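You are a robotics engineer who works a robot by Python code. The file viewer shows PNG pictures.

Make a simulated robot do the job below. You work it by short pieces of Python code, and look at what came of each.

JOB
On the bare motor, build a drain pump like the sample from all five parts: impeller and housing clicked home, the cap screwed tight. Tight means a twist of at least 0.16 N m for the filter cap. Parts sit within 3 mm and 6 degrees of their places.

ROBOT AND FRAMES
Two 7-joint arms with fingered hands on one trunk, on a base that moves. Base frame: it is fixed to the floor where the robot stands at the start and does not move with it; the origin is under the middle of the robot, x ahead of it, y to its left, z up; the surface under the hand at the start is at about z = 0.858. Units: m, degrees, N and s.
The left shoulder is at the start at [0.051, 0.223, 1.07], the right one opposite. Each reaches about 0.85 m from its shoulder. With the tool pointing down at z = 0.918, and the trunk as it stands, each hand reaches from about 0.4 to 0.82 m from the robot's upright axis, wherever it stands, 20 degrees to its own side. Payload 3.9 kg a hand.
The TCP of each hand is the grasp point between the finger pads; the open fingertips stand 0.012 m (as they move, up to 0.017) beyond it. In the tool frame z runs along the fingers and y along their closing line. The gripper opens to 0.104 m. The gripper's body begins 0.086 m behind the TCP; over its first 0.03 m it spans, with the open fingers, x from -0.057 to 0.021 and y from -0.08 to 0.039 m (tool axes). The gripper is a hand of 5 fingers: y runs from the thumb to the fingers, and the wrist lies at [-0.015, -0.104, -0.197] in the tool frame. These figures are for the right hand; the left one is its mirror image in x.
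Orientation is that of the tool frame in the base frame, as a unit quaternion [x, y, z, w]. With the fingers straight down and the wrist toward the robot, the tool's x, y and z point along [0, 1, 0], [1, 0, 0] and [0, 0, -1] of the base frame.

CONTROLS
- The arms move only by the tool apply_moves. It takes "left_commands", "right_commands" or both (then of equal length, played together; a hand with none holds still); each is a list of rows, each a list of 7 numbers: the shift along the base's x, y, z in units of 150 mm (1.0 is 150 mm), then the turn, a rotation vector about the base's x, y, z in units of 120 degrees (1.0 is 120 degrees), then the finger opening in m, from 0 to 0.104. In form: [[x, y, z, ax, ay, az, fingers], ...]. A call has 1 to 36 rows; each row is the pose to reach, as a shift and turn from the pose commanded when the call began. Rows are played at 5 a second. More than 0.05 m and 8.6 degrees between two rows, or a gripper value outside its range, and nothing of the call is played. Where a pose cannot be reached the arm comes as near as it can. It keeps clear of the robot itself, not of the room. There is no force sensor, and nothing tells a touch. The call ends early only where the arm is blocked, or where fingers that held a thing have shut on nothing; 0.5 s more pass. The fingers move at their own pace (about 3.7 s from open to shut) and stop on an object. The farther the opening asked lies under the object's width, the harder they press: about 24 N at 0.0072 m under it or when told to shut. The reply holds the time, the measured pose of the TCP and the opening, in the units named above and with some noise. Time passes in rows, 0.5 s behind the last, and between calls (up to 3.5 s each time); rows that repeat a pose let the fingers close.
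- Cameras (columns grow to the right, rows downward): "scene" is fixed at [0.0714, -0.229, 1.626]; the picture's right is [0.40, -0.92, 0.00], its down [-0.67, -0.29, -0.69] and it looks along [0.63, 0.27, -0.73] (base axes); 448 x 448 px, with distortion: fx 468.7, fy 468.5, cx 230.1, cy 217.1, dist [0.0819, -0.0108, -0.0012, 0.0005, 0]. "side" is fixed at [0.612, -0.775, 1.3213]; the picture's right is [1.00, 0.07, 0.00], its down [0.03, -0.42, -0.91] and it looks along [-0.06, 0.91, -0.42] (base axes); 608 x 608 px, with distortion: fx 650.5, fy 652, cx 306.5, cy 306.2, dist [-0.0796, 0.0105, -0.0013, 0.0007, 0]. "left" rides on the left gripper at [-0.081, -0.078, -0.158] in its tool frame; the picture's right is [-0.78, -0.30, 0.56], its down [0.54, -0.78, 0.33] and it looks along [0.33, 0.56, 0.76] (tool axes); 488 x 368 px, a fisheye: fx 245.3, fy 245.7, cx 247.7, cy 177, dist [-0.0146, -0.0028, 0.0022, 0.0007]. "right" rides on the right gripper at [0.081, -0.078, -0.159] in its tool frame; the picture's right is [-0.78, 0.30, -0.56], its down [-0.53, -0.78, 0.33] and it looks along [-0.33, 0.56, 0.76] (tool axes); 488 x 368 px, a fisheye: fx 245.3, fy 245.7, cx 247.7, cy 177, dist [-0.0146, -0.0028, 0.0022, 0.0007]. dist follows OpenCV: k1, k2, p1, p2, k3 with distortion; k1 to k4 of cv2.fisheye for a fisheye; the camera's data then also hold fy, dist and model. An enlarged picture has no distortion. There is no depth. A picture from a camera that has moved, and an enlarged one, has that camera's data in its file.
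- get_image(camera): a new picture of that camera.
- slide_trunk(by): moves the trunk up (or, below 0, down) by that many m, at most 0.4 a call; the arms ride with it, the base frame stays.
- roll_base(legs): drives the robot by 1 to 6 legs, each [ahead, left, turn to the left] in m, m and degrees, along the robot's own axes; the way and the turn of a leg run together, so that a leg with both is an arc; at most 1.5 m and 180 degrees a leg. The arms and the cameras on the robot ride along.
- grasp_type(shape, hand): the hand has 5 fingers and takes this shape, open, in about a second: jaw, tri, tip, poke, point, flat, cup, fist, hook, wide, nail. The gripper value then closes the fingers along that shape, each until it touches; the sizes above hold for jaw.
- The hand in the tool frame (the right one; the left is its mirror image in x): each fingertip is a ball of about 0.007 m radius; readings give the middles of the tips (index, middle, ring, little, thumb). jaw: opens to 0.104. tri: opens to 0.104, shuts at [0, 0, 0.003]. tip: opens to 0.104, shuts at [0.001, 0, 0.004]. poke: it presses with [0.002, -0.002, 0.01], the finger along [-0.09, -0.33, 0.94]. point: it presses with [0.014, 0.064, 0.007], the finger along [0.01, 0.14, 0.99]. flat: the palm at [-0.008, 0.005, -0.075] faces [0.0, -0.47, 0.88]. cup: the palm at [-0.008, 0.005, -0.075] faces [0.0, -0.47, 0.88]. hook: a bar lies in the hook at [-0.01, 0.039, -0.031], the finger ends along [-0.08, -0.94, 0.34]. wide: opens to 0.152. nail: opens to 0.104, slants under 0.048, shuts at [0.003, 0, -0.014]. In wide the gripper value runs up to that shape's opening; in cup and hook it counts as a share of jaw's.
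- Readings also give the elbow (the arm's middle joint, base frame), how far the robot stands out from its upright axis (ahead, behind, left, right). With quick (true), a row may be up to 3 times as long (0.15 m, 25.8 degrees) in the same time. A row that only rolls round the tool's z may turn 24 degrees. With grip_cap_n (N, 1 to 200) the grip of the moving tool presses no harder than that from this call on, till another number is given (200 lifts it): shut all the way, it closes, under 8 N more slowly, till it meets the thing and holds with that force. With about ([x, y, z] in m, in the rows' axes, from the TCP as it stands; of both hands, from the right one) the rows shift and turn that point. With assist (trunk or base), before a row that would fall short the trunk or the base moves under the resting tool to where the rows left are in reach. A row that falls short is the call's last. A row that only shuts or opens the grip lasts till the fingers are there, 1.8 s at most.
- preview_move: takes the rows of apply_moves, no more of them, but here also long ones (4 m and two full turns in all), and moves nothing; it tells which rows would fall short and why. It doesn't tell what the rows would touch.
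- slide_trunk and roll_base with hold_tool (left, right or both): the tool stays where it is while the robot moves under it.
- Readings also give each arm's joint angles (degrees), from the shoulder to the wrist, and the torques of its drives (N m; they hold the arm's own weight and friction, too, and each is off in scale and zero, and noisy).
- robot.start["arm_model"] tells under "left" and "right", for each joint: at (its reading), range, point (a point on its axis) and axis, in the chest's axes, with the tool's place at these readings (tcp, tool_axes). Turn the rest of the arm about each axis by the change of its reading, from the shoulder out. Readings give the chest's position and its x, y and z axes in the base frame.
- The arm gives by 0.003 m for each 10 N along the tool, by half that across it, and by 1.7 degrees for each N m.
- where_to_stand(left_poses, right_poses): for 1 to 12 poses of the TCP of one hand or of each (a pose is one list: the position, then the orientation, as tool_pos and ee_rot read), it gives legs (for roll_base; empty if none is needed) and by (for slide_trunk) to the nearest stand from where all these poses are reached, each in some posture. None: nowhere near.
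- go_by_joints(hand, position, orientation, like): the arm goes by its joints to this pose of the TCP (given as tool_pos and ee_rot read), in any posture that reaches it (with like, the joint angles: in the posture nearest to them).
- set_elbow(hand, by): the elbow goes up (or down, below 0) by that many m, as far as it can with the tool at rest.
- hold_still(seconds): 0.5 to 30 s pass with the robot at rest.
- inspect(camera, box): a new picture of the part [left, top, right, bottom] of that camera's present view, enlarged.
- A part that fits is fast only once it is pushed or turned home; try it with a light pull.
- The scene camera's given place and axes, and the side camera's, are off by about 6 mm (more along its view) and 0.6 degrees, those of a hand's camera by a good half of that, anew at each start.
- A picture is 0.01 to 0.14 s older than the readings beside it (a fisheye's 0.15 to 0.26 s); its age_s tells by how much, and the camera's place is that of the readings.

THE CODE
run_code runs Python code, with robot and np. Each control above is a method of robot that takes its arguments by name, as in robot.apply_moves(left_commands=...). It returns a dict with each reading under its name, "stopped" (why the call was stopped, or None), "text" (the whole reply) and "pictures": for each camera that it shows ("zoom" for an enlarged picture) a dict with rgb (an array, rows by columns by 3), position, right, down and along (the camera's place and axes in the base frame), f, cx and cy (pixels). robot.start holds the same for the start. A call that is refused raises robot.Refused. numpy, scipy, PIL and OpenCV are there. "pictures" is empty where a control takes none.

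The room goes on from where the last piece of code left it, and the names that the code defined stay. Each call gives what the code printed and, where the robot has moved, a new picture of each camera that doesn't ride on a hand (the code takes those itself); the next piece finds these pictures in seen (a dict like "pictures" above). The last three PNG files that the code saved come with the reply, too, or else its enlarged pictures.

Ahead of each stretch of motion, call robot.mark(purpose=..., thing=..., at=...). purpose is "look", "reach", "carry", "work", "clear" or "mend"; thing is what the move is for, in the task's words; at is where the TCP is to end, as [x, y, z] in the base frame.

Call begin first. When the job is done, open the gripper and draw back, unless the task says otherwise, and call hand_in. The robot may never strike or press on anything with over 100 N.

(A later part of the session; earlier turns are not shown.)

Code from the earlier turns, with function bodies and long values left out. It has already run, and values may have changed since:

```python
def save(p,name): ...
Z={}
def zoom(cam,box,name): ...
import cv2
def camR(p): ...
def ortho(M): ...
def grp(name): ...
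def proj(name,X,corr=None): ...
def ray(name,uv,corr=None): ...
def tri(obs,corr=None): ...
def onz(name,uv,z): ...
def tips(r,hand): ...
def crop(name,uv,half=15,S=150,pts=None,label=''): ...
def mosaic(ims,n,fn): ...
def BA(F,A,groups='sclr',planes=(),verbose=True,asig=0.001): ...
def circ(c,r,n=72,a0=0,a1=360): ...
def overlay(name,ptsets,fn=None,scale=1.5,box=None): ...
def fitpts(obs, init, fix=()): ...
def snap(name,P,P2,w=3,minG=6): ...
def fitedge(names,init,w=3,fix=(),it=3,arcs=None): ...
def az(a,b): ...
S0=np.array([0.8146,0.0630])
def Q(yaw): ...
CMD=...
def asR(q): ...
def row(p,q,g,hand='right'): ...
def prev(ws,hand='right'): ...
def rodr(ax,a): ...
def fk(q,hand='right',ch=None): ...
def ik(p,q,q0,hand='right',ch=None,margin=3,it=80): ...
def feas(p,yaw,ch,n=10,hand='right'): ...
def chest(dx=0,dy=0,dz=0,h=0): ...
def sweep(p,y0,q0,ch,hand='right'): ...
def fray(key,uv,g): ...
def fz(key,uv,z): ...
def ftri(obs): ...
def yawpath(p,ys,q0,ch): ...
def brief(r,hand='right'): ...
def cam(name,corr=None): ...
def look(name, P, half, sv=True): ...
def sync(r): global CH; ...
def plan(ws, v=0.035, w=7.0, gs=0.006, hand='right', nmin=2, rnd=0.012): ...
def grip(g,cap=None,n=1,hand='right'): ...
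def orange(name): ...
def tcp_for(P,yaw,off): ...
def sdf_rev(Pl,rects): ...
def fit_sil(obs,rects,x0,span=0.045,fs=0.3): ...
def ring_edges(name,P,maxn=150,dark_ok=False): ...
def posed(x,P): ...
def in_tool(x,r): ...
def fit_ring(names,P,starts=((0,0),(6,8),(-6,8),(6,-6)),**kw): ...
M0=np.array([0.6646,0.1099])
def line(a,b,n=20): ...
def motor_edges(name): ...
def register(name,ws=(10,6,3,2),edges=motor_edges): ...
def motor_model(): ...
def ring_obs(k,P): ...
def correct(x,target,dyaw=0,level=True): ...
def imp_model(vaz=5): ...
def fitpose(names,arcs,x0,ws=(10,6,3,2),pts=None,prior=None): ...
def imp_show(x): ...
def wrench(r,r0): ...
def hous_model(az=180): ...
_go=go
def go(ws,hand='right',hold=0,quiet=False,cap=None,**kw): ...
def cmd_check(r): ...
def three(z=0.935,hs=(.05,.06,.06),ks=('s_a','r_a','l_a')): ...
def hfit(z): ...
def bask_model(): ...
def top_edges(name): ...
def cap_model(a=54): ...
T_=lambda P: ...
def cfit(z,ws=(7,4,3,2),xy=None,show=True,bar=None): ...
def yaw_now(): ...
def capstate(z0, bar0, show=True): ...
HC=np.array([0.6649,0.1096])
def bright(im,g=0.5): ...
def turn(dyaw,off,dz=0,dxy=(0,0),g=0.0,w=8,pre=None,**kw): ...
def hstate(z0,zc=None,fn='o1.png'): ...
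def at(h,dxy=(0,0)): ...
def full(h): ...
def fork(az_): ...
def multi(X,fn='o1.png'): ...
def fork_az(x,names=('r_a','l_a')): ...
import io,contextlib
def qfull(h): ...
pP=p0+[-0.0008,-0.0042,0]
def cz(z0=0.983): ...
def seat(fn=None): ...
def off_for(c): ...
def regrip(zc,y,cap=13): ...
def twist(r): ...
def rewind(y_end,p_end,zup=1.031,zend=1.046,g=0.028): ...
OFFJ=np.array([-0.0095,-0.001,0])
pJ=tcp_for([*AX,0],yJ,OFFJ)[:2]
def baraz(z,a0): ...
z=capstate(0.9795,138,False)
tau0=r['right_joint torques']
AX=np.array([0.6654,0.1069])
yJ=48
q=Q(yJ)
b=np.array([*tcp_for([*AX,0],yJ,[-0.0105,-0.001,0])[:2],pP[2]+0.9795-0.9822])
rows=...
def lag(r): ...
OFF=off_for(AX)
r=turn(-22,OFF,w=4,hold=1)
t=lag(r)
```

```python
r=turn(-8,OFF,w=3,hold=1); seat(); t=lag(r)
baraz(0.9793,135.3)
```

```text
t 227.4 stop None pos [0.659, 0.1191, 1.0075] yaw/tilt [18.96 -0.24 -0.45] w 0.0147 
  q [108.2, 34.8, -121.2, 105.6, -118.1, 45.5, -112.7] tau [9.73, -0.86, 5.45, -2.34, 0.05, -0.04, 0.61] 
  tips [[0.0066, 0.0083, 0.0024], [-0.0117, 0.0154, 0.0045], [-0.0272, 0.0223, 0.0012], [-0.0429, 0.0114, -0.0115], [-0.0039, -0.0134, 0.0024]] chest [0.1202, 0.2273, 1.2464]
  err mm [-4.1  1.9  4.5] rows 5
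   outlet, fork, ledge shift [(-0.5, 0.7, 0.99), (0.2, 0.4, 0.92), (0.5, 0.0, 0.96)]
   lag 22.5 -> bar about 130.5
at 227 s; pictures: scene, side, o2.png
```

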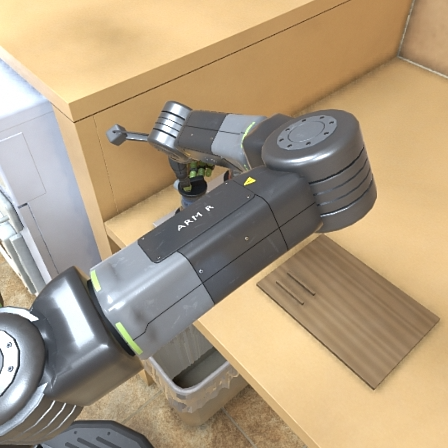

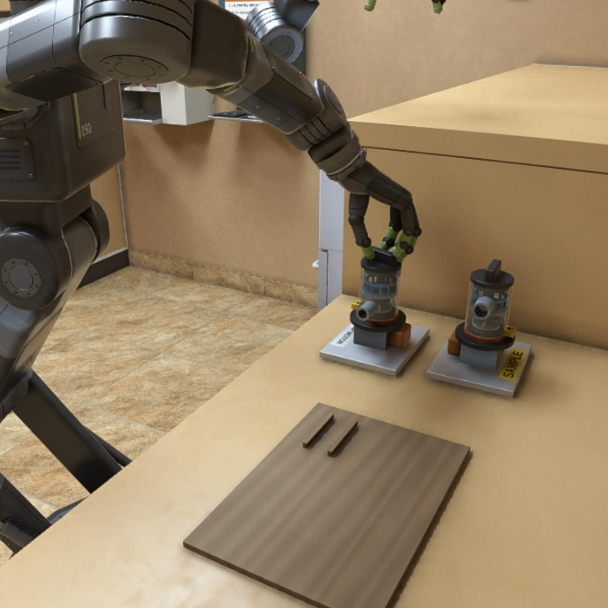

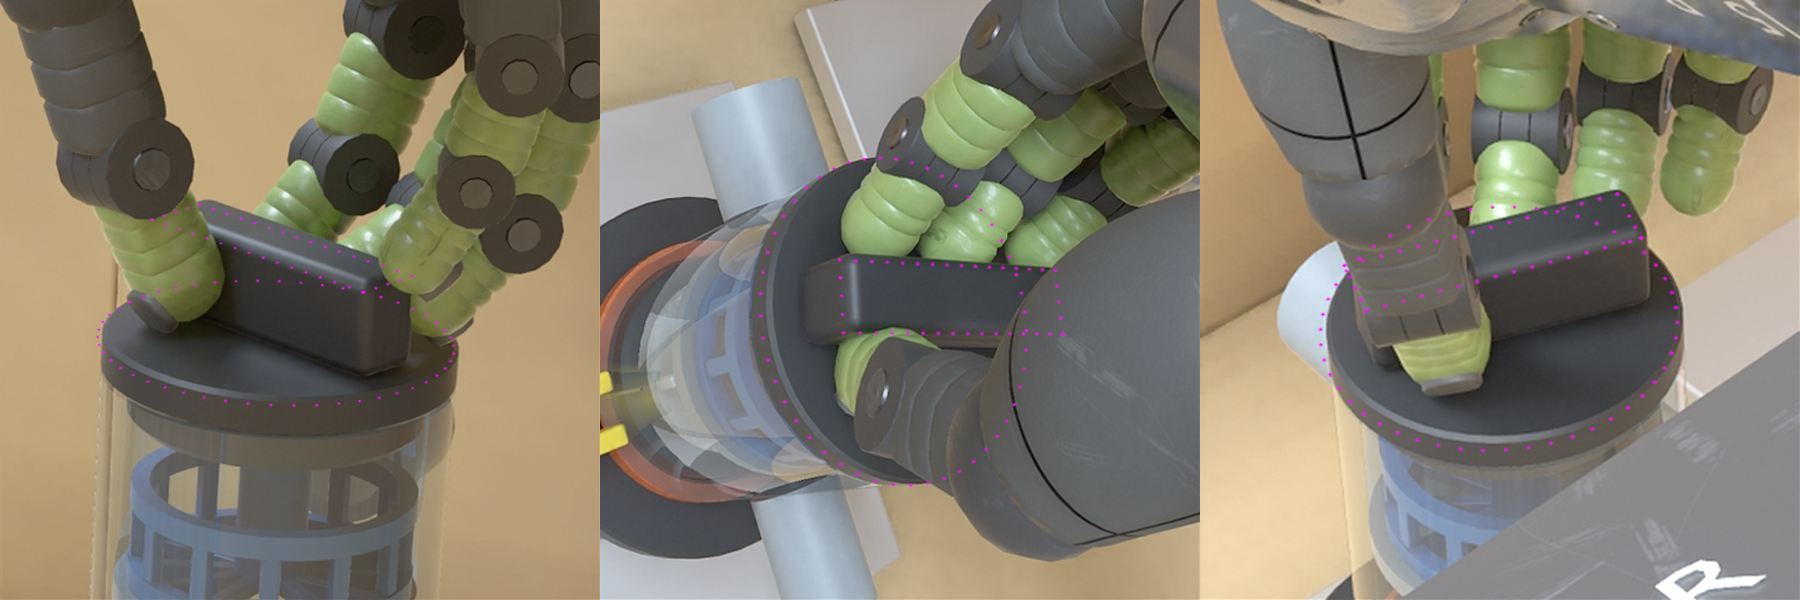

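```python
robot.mark(purpose='work',thing='housing',at=[0.661,0.112,1.007])
p0,q0,_=CMD['right']; CMD['right'][2]=0.016; zb=pP[2]+0.9795-0.9822
def pj(y,ox,dz): return np.array([*tcp_for([*AX,0],y,[ox,-0.001,0])[:2],zb+dz])
r=go([(pj(28,-.0105,-.009),28,0.0),(pj(38,-.0105,-.008),38,0.0)],w=5,gs=1,quiet=True); CMD['right'][2]=0.015
r=go([(pj(43,-.0105,-.006),43,0.021),(pj(45,-.0105,-.001),45,0.026),(pj(45,-.006,0.0),45,0.026,0.003)],w=5,gs=0.003,hold=1)
tau0=r['right_joint torques']; seat(); cz(0.9795); baraz(0.9793,135.3)
mosaic([overlay(k,[],None,1.3,[90,60,470,600]) for k in('s_home','s_e')],2,'o3.png')
```

```text
t 230.9 stop None pos [0.6597, 0.1132, 1.0119] yaw/tilt [44.72 -0.06 -0.15] w 0.0259 
  q [109.0, 38.7, -122.6, 100.1, -90.1, 31.5, -162.0] tau [13.64, 0.38, 8.61, -1.87, 0.04, -0.65, 0.14] 
  tips [[0.0056, 0.0187, 0.0043], [-0.0113, 0.0185, 0.0033], [-0.0278, 0.0207, 0.0004], [-0.043, 0.0228, -0.0129], [0.001, -0.0197, 0.0027]] chest [0.1224, 0.2271, 1.2458]
  err mm [-2.2  1.4 -0.1] rows 8
   outlet, fork, ledge shift [(0.0, -0.2, 1.0), (0.3, -0.1, 0.98), (0.4, -0.2, 0.97)]
   cap z 0.9795
at 231 s; pictures: scene, side, o1.png, o2.png, o3.png
```

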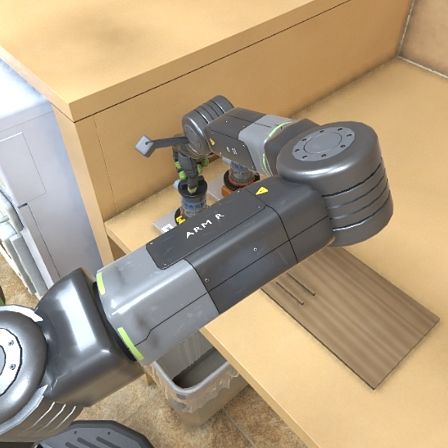

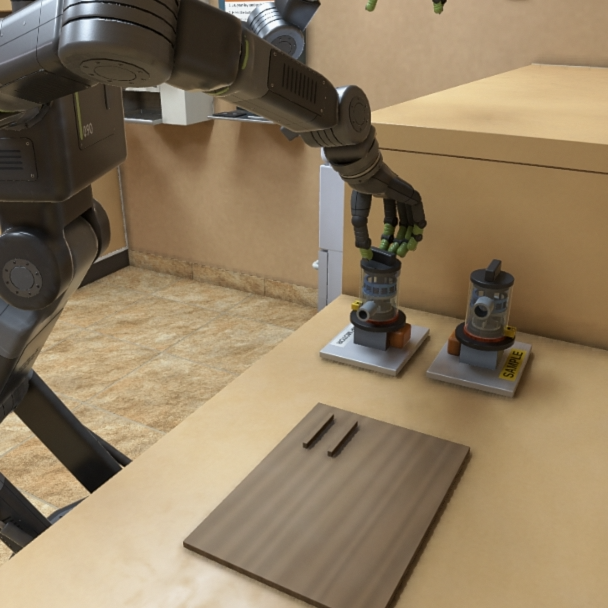

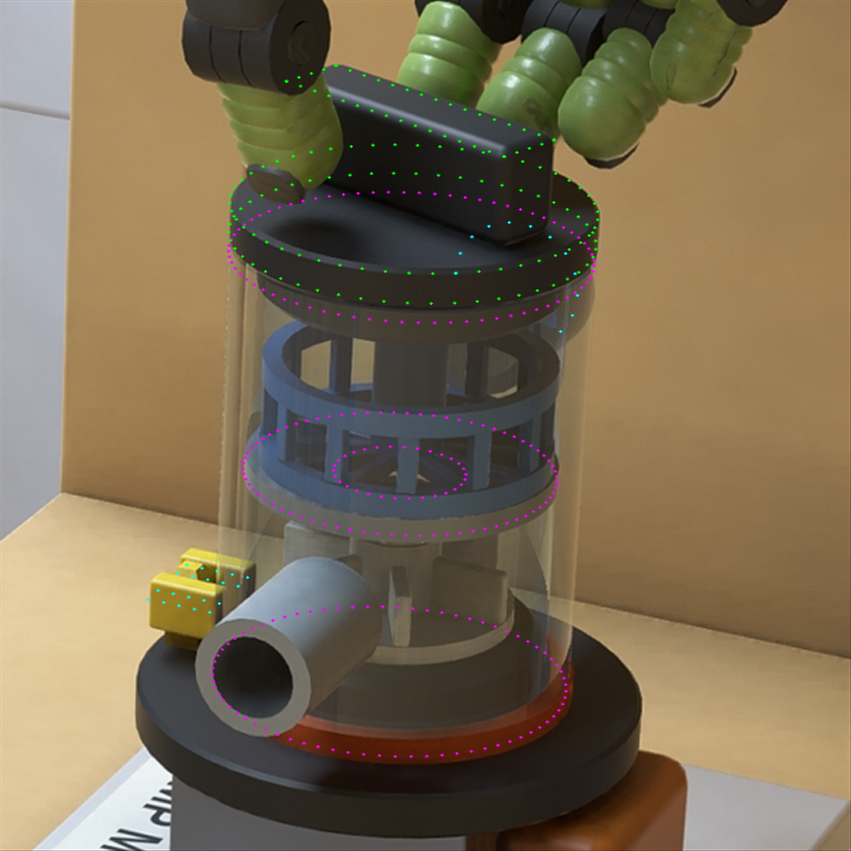

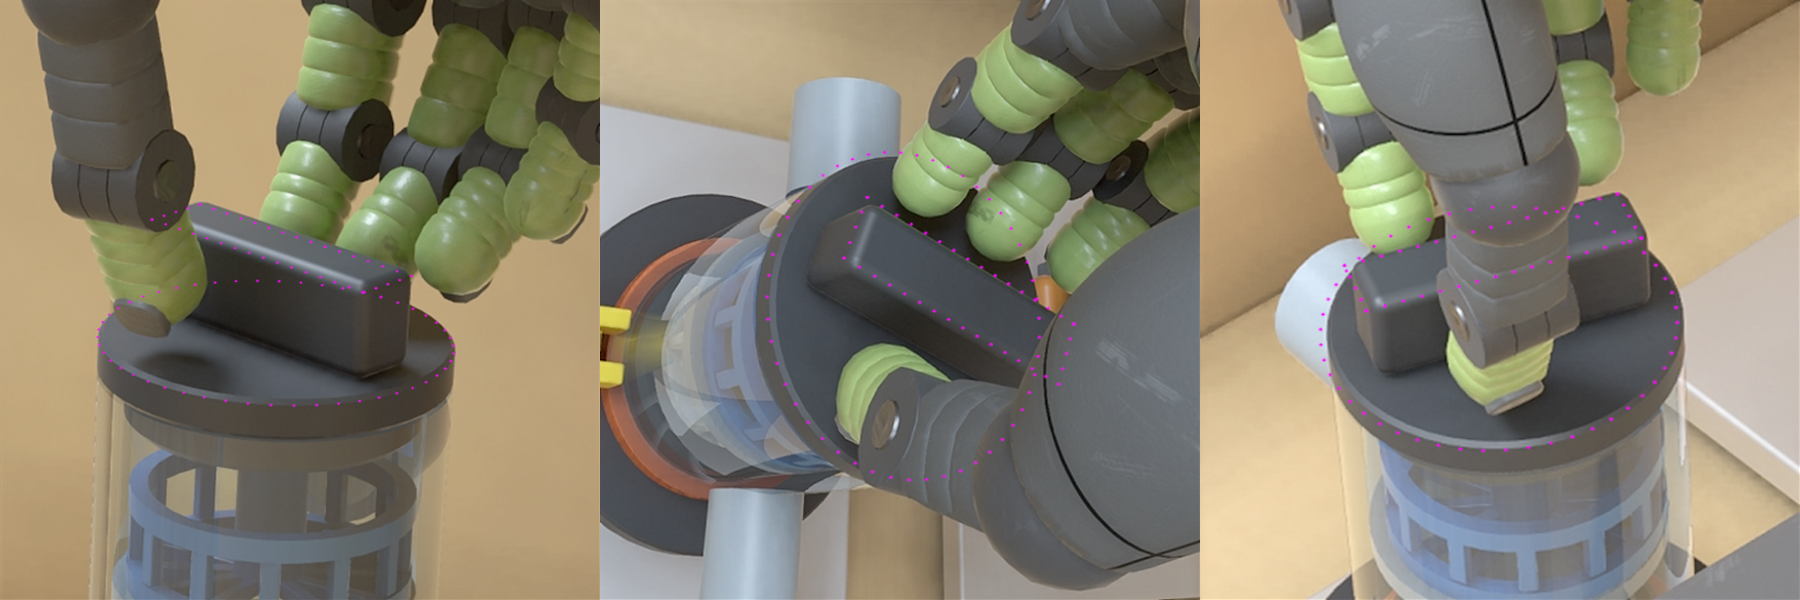

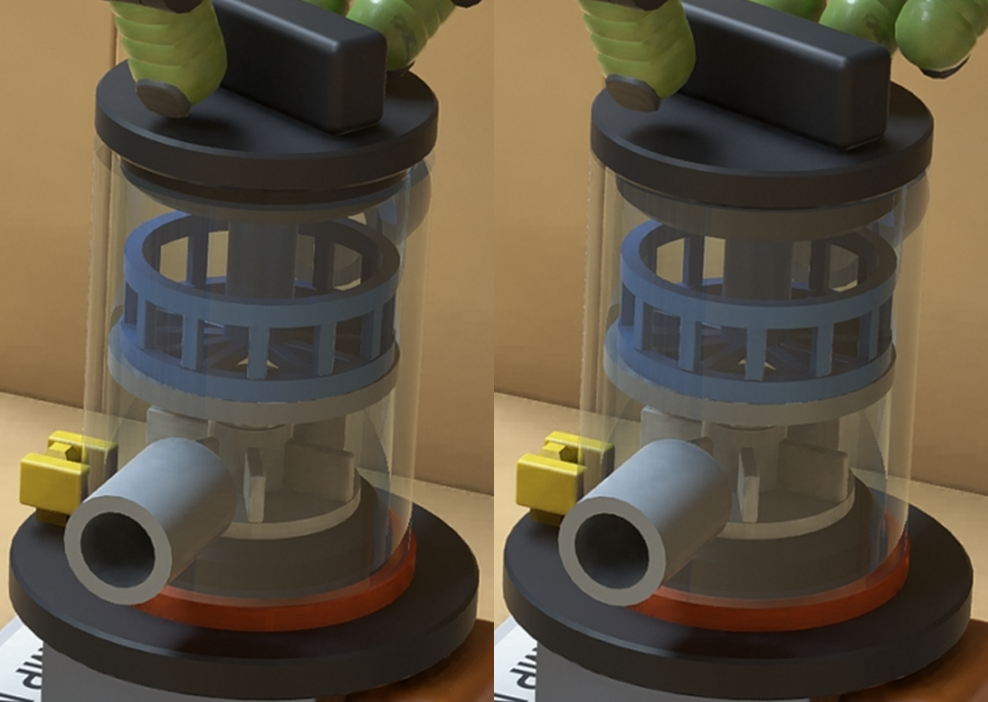

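```python
import inspect as _i
print(seat())
print(CMD['right'][0], CMD['right'][2])
```

```text
outlet, fork, ledge shift [(0.0, -0.1, 1.0), (0.3, -0.1, 0.98), (0.4, -0.2, 0.97)]
[(0.0, -0.1, 1.0), (0.3, -0.1, 0.98), (0.4, -0.2, 0.97)]
[0.66186447 0.11184975 1.01200913] 0.026
at 231 s; pictures: 911_zoom.png
```

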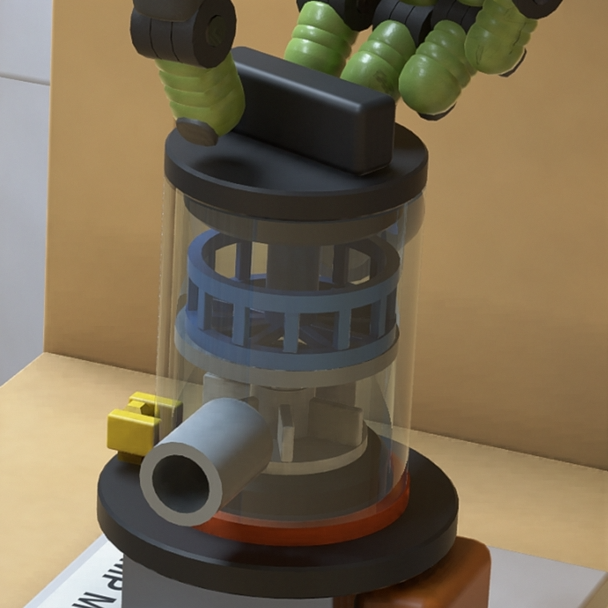

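```python
p0=pj(45,-0.006,0.0)
robot.mark(purpose="work",thing="housing",at=[float(v) for v in p0+[0,0,0.004]])
r=grip(0.0,12,3)
print('F',wrench(r,tau0)); seat()
tg=r['right_joint torques']
r=go([(p0+[0,0,0.0025],45,0.0,0.001)])
print('F',wrench(r,tau0),wrench(r,tg)); seat(); print(cz(0.9795))
```

```text
t 232.7 stop None pos [0.66, 0.1132, 1.0121] yaw/tilt [44.72 -0.06 -0.15] w 0.0092 
  q [108.9, 38.7, -122.5, 100.0, -90.0, 31.4, -162.3] tau [13.57, 0.22, 7.83, -1.69, 0.14, -0.45, 0.16] 
  tips [[0.0054, 0.01, 0.0042], [-0.0104, 0.0105, 0.0041], [-0.0273, 0.0114, -0.0006], [-0.0427, 0.0083, -0.0116], [-0.0001, -0.0123, 0.0029]] chest [0.1225, 0.2273, 1.2458]
F [-0.9 -0.5 -0.3]
   outlet, fork, ledge shift [(-1.0, 0.8, 0.99), (-0.1, 1.3, 0.91), (-0.3, 1.0, 0.93)]
t 233.8 stop None pos [0.6593, 0.1128, 1.0131] yaw/tilt [ 4.472e+01 -1.100e-01 -4.000e-02] w 0.0089 
  q [109.0, 38.8, -122.4, 100.0, -89.7, 31.7, -162.6] tau [14.87, 0.38, 9.09, -1.7, 0.0, -0.85, 0.16] 
  tips [[0.0054, 0.01, 0.0042], [-0.0104, 0.0105, 0.0041], [-0.0273, 0.0114, -0.0006], [-0.0427, 0.0083, -0.0116], [-0.0001, -0.0123, 0.0029]] chest [0.1226, 0.2272, 1.2458]
  err mm [-2.6  1.  -1.4] rows 4
F [-0.4 -0.1  2.2] [0.6 0.4 2.5]
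   outlet, fork, ledge shift [(-1.0, 1.0, 0.98), (0.0, 1.7, 0.91), (-0.3, 1.3, 0.92)]
   cap z 0.9821
0.9820999999999994
at 234 s; pictures: scene, side, o1.png, o2.png
```

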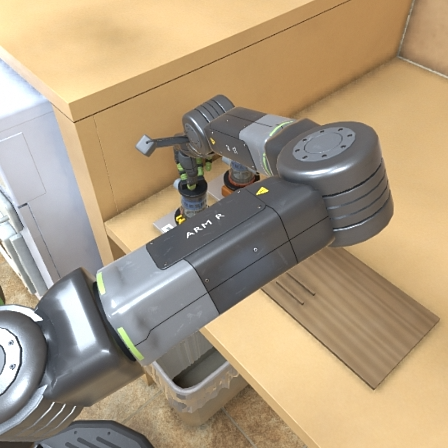

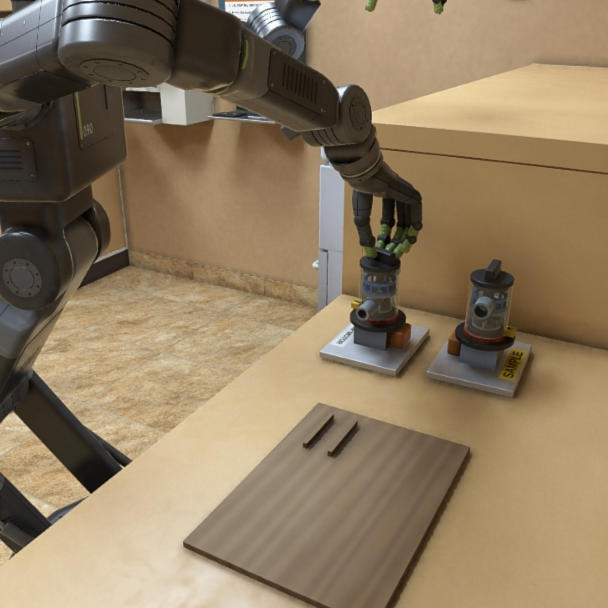

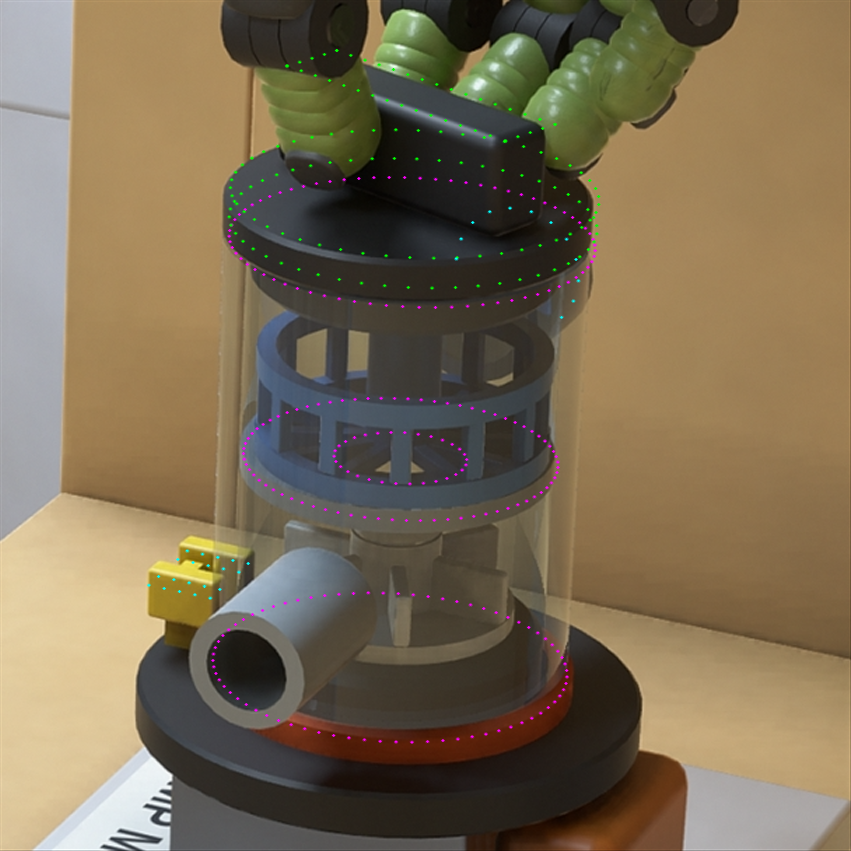

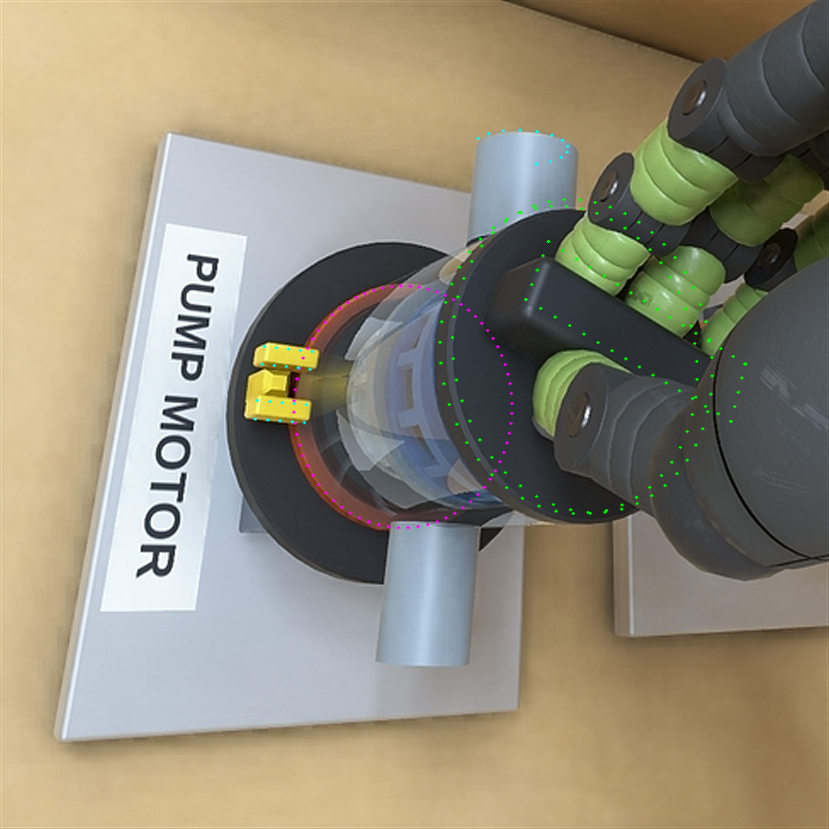

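```python
r=go([(p0+[0,0,0.0055],45,0.0,0.001)])
print('F',wrench(r,tau0),wrench(r,tg)); seat()
```

```text
t 234.9 stop None pos [0.6592, 0.1123, 1.0157] yaw/tilt [44.61 -0.15  0.06] w 0.0088 
  q [109.3, 38.9, -122.2, 100.1, -89.4, 31.9, -162.6] tau [15.02, -0.94, 8.71, -1.75, -0.02, -0.81, 0.22] 
  tips [[0.0046, 0.0106, 0.0036], [-0.0111, 0.0103, 0.0041], [-0.0282, 0.0103, 0.0005], [-0.0427, 0.0083, -0.0116], [-0.0001, -0.0123, 0.0029]] chest [0.1224, 0.2271, 1.2458]
  err mm [-2.7  0.5 -1.8] rows 5
F [0.1 0.8 1.2] [1.  1.3 1.5]
   outlet, fork, ledge shift [(-2.5, 4.5, 0.95), (-0.1, 4.5, 0.66), (-0.4, 4.3, 0.85)]
at 235 s; pictures: scene, side, 935_zoom.png
```

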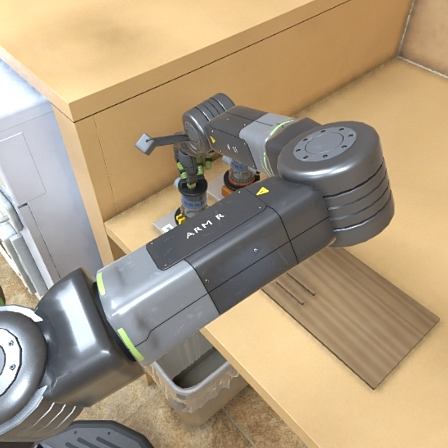

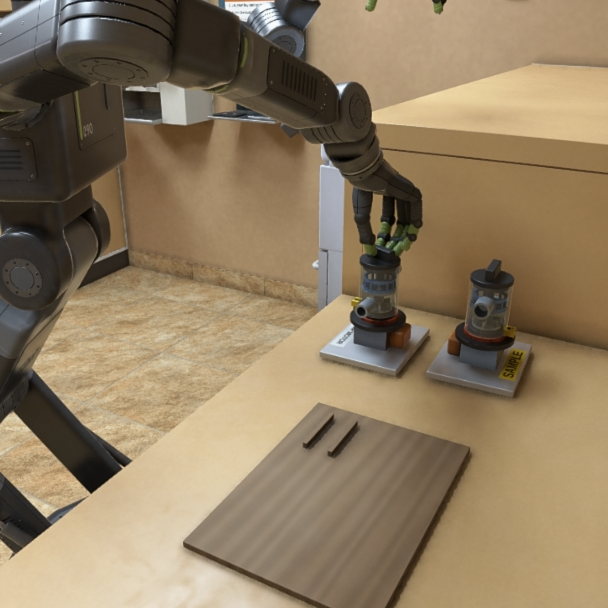

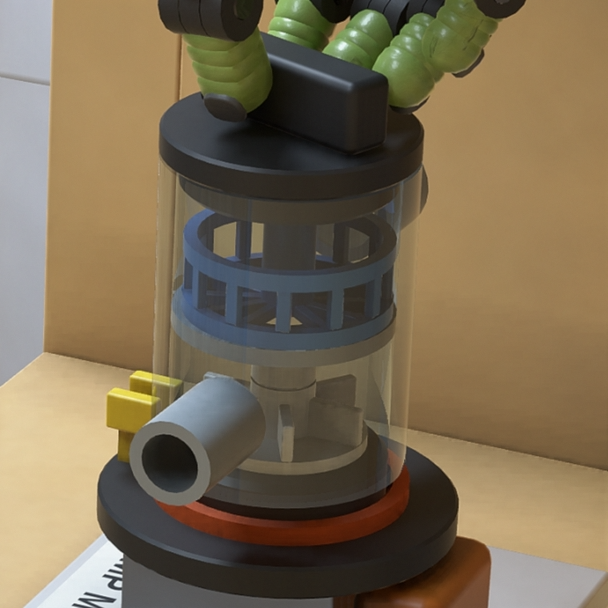

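```python
print([k for k in Z.keys()])
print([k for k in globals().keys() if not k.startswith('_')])
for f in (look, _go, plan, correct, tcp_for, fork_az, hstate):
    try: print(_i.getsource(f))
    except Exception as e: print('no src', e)
look('s_smp',[*S0,0.925],0.06,False)
look('s_own',[*M0,0.925],0.06,False)
from PIL import Image
Image.fromarray(np.hstack([Z['s_own']['rgb'],Z['s_smp']['rgb']])).resize((1824,912),Image.LANCZOS).save('cmp.png')
```

```text
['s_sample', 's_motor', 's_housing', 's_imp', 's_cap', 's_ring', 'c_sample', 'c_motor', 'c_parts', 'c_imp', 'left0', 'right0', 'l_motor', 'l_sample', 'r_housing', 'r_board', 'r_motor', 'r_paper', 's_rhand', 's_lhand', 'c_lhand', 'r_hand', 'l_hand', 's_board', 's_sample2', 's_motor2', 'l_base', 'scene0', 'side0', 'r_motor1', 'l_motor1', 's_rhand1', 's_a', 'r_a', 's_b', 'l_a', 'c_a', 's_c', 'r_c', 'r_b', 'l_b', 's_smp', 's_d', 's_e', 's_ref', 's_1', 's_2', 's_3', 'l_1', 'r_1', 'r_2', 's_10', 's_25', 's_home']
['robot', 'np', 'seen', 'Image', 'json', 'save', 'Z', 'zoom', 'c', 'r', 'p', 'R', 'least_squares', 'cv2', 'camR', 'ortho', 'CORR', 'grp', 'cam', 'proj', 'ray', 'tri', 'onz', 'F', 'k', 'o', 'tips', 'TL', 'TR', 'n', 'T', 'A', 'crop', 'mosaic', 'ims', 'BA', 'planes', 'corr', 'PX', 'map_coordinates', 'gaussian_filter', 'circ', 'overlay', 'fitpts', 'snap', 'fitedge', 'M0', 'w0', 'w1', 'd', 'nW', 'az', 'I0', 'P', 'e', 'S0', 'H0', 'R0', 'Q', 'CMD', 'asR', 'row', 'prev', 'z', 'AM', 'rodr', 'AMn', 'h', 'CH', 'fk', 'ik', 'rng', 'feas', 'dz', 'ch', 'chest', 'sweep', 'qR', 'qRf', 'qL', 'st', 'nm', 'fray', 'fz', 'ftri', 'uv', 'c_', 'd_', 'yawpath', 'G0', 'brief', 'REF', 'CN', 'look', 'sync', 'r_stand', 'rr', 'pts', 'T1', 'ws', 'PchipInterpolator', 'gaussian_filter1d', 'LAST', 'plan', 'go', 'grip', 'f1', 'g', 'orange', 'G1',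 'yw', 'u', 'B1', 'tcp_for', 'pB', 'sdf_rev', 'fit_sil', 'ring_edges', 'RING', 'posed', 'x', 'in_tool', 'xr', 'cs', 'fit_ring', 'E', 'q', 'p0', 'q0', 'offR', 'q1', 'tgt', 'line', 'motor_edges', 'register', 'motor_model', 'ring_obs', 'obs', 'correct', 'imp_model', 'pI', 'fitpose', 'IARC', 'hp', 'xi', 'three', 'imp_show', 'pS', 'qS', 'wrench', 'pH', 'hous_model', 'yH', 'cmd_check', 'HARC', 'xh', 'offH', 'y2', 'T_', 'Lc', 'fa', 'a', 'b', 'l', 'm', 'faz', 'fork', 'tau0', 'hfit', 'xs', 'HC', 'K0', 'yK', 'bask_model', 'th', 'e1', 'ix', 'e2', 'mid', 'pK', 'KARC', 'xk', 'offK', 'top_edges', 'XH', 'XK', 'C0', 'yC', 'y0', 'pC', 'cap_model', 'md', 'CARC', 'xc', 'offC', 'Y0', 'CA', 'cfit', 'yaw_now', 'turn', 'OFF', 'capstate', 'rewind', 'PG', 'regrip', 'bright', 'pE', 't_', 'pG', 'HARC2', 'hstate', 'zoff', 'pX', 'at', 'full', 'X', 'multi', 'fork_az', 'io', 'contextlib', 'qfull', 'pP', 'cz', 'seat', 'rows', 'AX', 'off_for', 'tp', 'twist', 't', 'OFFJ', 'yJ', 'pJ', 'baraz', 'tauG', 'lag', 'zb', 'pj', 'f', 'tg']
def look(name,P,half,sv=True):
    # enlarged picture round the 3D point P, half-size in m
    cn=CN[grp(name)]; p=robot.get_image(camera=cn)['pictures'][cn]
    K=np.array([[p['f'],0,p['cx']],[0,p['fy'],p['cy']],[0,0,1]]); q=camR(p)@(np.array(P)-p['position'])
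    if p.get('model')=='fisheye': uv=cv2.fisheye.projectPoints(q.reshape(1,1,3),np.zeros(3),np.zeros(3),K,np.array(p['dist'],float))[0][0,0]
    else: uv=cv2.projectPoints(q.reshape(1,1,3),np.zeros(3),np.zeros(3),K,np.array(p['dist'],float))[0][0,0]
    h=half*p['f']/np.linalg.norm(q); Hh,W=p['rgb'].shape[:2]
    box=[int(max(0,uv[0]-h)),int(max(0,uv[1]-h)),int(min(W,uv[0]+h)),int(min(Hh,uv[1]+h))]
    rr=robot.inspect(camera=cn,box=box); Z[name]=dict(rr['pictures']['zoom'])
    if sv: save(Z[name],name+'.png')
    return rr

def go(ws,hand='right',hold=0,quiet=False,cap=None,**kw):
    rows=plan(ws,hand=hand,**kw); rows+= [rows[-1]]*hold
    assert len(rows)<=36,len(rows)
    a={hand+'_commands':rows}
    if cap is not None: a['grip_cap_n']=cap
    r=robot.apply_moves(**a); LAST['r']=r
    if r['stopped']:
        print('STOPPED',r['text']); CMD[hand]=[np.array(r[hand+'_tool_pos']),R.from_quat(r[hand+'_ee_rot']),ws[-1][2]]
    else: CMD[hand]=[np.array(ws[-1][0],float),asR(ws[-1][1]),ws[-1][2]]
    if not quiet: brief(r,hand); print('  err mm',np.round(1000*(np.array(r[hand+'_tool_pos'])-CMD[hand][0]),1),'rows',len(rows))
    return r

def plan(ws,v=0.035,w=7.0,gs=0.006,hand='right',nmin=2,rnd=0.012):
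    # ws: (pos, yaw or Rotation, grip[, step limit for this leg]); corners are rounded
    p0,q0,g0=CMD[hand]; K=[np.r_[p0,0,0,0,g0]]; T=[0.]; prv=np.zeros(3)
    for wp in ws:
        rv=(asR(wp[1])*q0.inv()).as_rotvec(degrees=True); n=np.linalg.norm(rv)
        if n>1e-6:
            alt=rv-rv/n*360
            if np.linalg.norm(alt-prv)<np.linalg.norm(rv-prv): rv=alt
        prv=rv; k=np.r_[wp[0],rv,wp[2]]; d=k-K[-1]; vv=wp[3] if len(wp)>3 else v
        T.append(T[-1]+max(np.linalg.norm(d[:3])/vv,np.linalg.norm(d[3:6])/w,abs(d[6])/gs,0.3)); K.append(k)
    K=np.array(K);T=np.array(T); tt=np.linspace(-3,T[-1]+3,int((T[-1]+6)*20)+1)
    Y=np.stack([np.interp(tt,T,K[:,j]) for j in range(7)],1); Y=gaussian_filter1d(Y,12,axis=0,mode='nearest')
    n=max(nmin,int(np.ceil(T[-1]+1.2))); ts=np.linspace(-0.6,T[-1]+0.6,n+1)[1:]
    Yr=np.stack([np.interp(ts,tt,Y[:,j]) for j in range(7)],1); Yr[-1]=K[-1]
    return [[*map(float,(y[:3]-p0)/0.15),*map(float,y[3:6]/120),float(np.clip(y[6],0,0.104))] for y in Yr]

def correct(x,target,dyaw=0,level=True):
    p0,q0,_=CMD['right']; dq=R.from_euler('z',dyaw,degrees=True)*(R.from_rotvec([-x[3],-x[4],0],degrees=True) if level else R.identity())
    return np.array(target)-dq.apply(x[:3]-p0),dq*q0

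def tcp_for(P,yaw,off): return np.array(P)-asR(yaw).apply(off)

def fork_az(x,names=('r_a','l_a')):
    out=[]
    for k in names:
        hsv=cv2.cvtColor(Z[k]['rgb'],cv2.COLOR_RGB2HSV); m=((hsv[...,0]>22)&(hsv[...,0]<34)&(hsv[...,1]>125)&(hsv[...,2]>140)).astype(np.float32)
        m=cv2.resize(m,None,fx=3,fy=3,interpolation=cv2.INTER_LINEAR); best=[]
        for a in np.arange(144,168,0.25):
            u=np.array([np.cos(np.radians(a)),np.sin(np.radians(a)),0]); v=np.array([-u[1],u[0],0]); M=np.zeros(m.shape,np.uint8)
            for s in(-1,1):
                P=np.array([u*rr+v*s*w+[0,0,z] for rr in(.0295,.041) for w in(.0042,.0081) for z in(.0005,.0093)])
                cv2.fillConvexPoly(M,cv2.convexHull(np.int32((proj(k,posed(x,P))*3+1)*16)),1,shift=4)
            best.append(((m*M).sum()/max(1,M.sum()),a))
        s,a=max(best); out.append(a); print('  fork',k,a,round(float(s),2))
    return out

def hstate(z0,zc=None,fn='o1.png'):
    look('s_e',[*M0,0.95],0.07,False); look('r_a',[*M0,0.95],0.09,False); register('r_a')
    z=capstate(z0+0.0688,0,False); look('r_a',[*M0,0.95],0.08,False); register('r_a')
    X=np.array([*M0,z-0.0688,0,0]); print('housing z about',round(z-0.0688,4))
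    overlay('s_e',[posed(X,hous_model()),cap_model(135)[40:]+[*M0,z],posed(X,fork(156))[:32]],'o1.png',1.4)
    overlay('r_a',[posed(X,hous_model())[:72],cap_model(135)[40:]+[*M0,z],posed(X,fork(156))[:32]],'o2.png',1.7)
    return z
at 235 s; pictures: cmp.png
```

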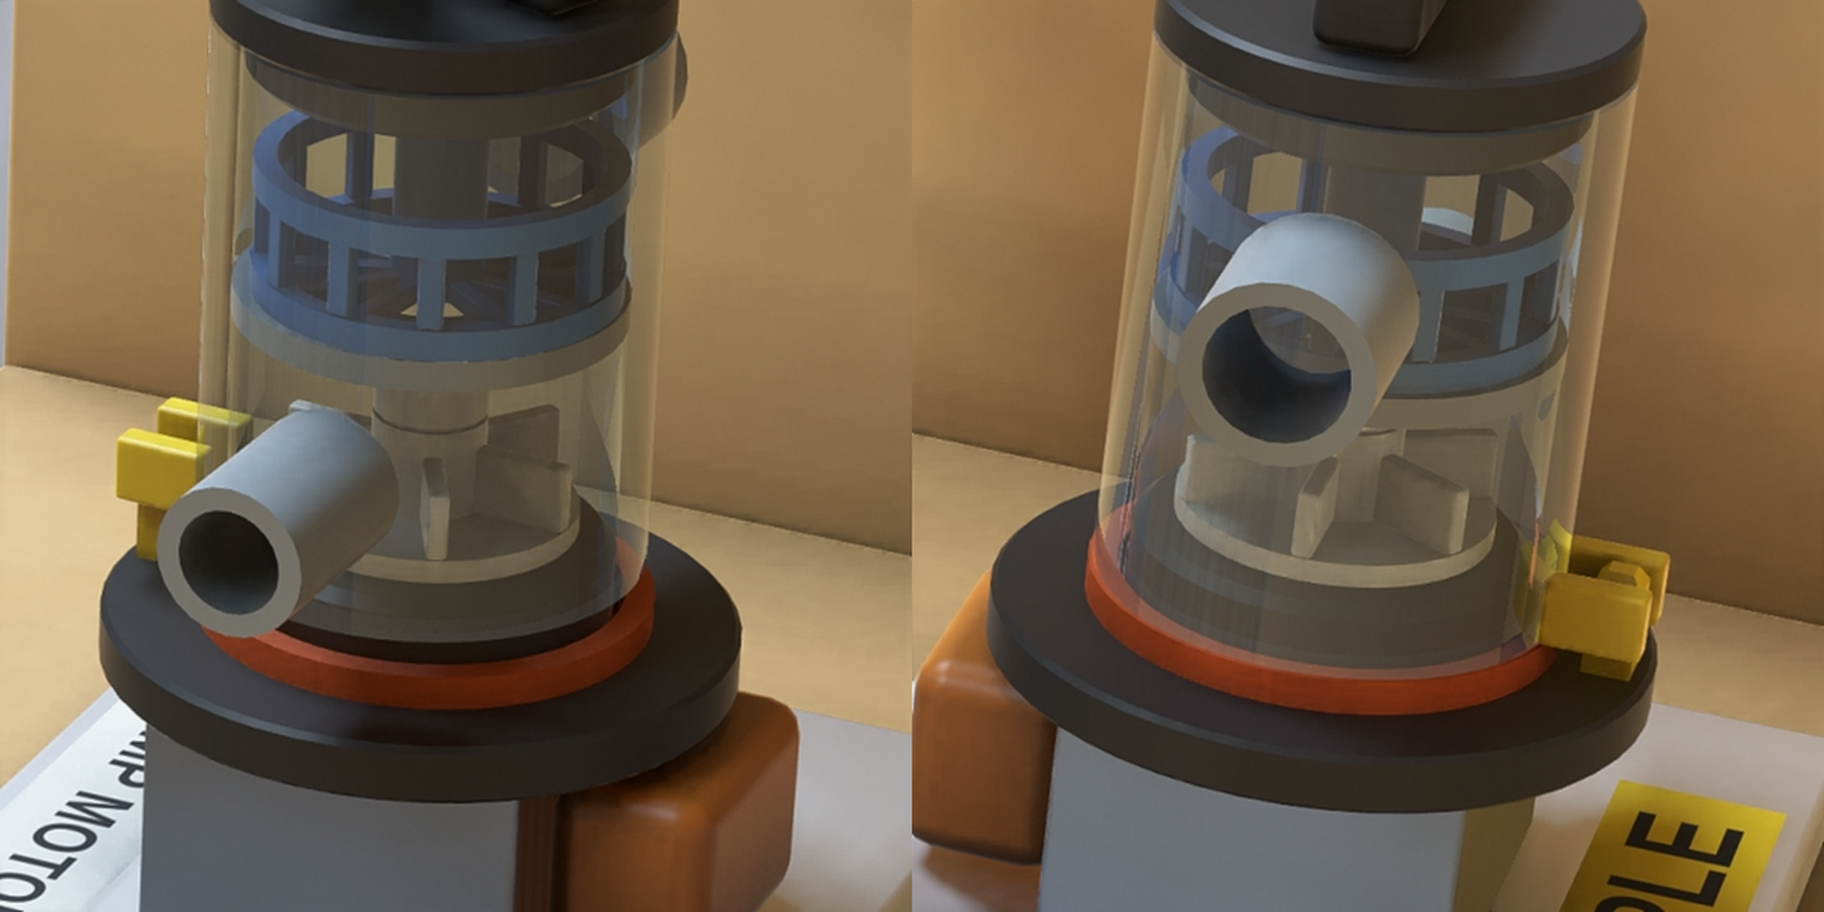

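```python
import os,glob
fs=sorted(glob.glob('*.png'),key=os.path.getmtime); print(os.getcwd(),len(fs),fs[-60:])
ims=[]
for k in ['s_ref','s_1','s_2','s_3','s_10','s_25','s_home','s_e']:
    im=np.array(Z[k]['rgb']).copy(); print(k,im.shape,round(Z[k]['f'],1),{kk:Z[k][kk] for kk in Z[k] if kk not in('rgb','position','right','down','along','dist')})
    im=cv2.resize(im,(608,608)); cv2.putText(im,k,(10,30),0,1,(255,255,255),2); ims.append(im)
Image.fromarray(np.vstack([np.hstack(ims[:4]),np.hstack(ims[4:])])).save('hist.png')
```

```text
/workdir/runs/start0 44 ['s_sample.png', 's_motor.png', 's_housing.png', 's_imp.png', 's_cap.png', 's_ring.png', 'c_sample.png', 'c_motor.png', 'c_parts.png', 'c_imp.png', 'left0.png', 'right0.png', 'l_motor.png', 'l_sample.png', 'r_housing.png', 'r_board.png', 'r_motor.png', 'r_paper.png', 's_rhand.png', 's_lhand.png', 'c_lhand.png', 'r_hand.png', 'l_hand.png', 's_board.png', 'm1.png', 'm2.png', 's_sample2.png', 's_motor2.png', 'l_base.png', 'r_motor1.png', 'l_motor1.png', 's_rhand1.png', 'l_b.png', 'l_a.png', 'r_a.png', 'c_a.png', 'o0.png', 's_b.png', 's_a.png', 'r_b.png', 'o3.png', 'o1.png', 'o2.png', 'cmp.png']
s_ref (608, 608, 3) 4160.3 {'f': 4160.3, 'cx': -179.9, 'cy': 410.8, 'age_s': 0.103, '_R': array([[ 9.97767645e-01,  6.67811868e-02,  1.31846027e-05],
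       [ 2.77937741e-02, -4.15083054e-01, -9.09358875e-01],
       [-6.07225923e-02,  9.07329230e-01, -4.16012543e-01]])}
s_1 (608, 608, 3) 4807.6 {'f': 4807.6, 'cx': -255.2, 'cy': 445.8, 'age_s': 0.093, '_R': array([[ 9.97767645e-01,  6.67811868e-02,  1.31846027e-05],
       [ 2.77937741e-02, -4.15083054e-01, -9.09358875e-01],
       [-6.07225923e-02,  9.07329230e-01, -4.16012543e-01]])}
s_2 (608, 608, 3) 3901.2 {'f': 3901.2, 'cx': -147.1, 'cy': 379.9, 'age_s': 0.093, '_R': array([[ 9.97767645e-01,  6.67811868e-02,  1.31846027e-05],
       [ 2.77937741e-02, -4.15083054e-01, -9.09358875e-01],
       [-6.07225923e-02,  9.07329230e-01, -4.16012543e-01]])}
s_3 (608, 608, 3) 2894.0 {'f': 2894.0, 'cx': -33.5, 'cy': 416.1, 'age_s': 0.093, '_R': array([[ 9.97767645e-01,  6.67811868e-02,  1.31846027e-05],
       [ 2.77937741e-02, -4.15083054e-01, -9.09358875e-01],
       [-6.07225923e-02,  9.07329230e-01, -4.16012543e-01]])}
s_10 (608, 608, 3) 4160.3 {'f': 4160.3, 'cx': -179.9, 'cy': 429.7, 'age_s': 0.095, '_R': array([[ 9.97767645e-01,  6.67811868e-02,  1.31846027e-05],
       [ 2.77937741e-02, -4.15083054e-01, -9.09358875e-01],
       [-6.07225923e-02,  9.07329230e-01, -4.16012543e-01]])}
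s_25 (608, 608, 3) 4160.3 {'f': 4160.3, 'cx': -179.9, 'cy': 429.7, 'age_s': 0.089, '_R': array([[ 9.97767645e-01,  6.67811868e-02,  1.31846027e-05],
       [ 2.77937741e-02, -4.15083054e-01, -9.09358875e-01],
       [-6.07225923e-02,  9.07329230e-01, -4.16012543e-01]])}
s_home (608, 608, 3) 4160.3 {'f': 4160.3, 'cx': -179.9, 'cy': 429.7, 'age_s': 0.082, '_R': array([[ 9.97767645e-01,  6.67811868e-02,  1.31846027e-05],
       [ 2.77937741e-02, -4.15083054e-01, -9.09358875e-01],
       [-6.07225923e-02,  9.07329230e-01, -4.16012543e-01]])}
s_e (608, 608, 3) 4160.3 {'f': 4160.3, 'cx': -179.9, 'cy': 429.7, 'age_s': 0.081}
at 235 s; pictures: none, as the robot has not moved
```

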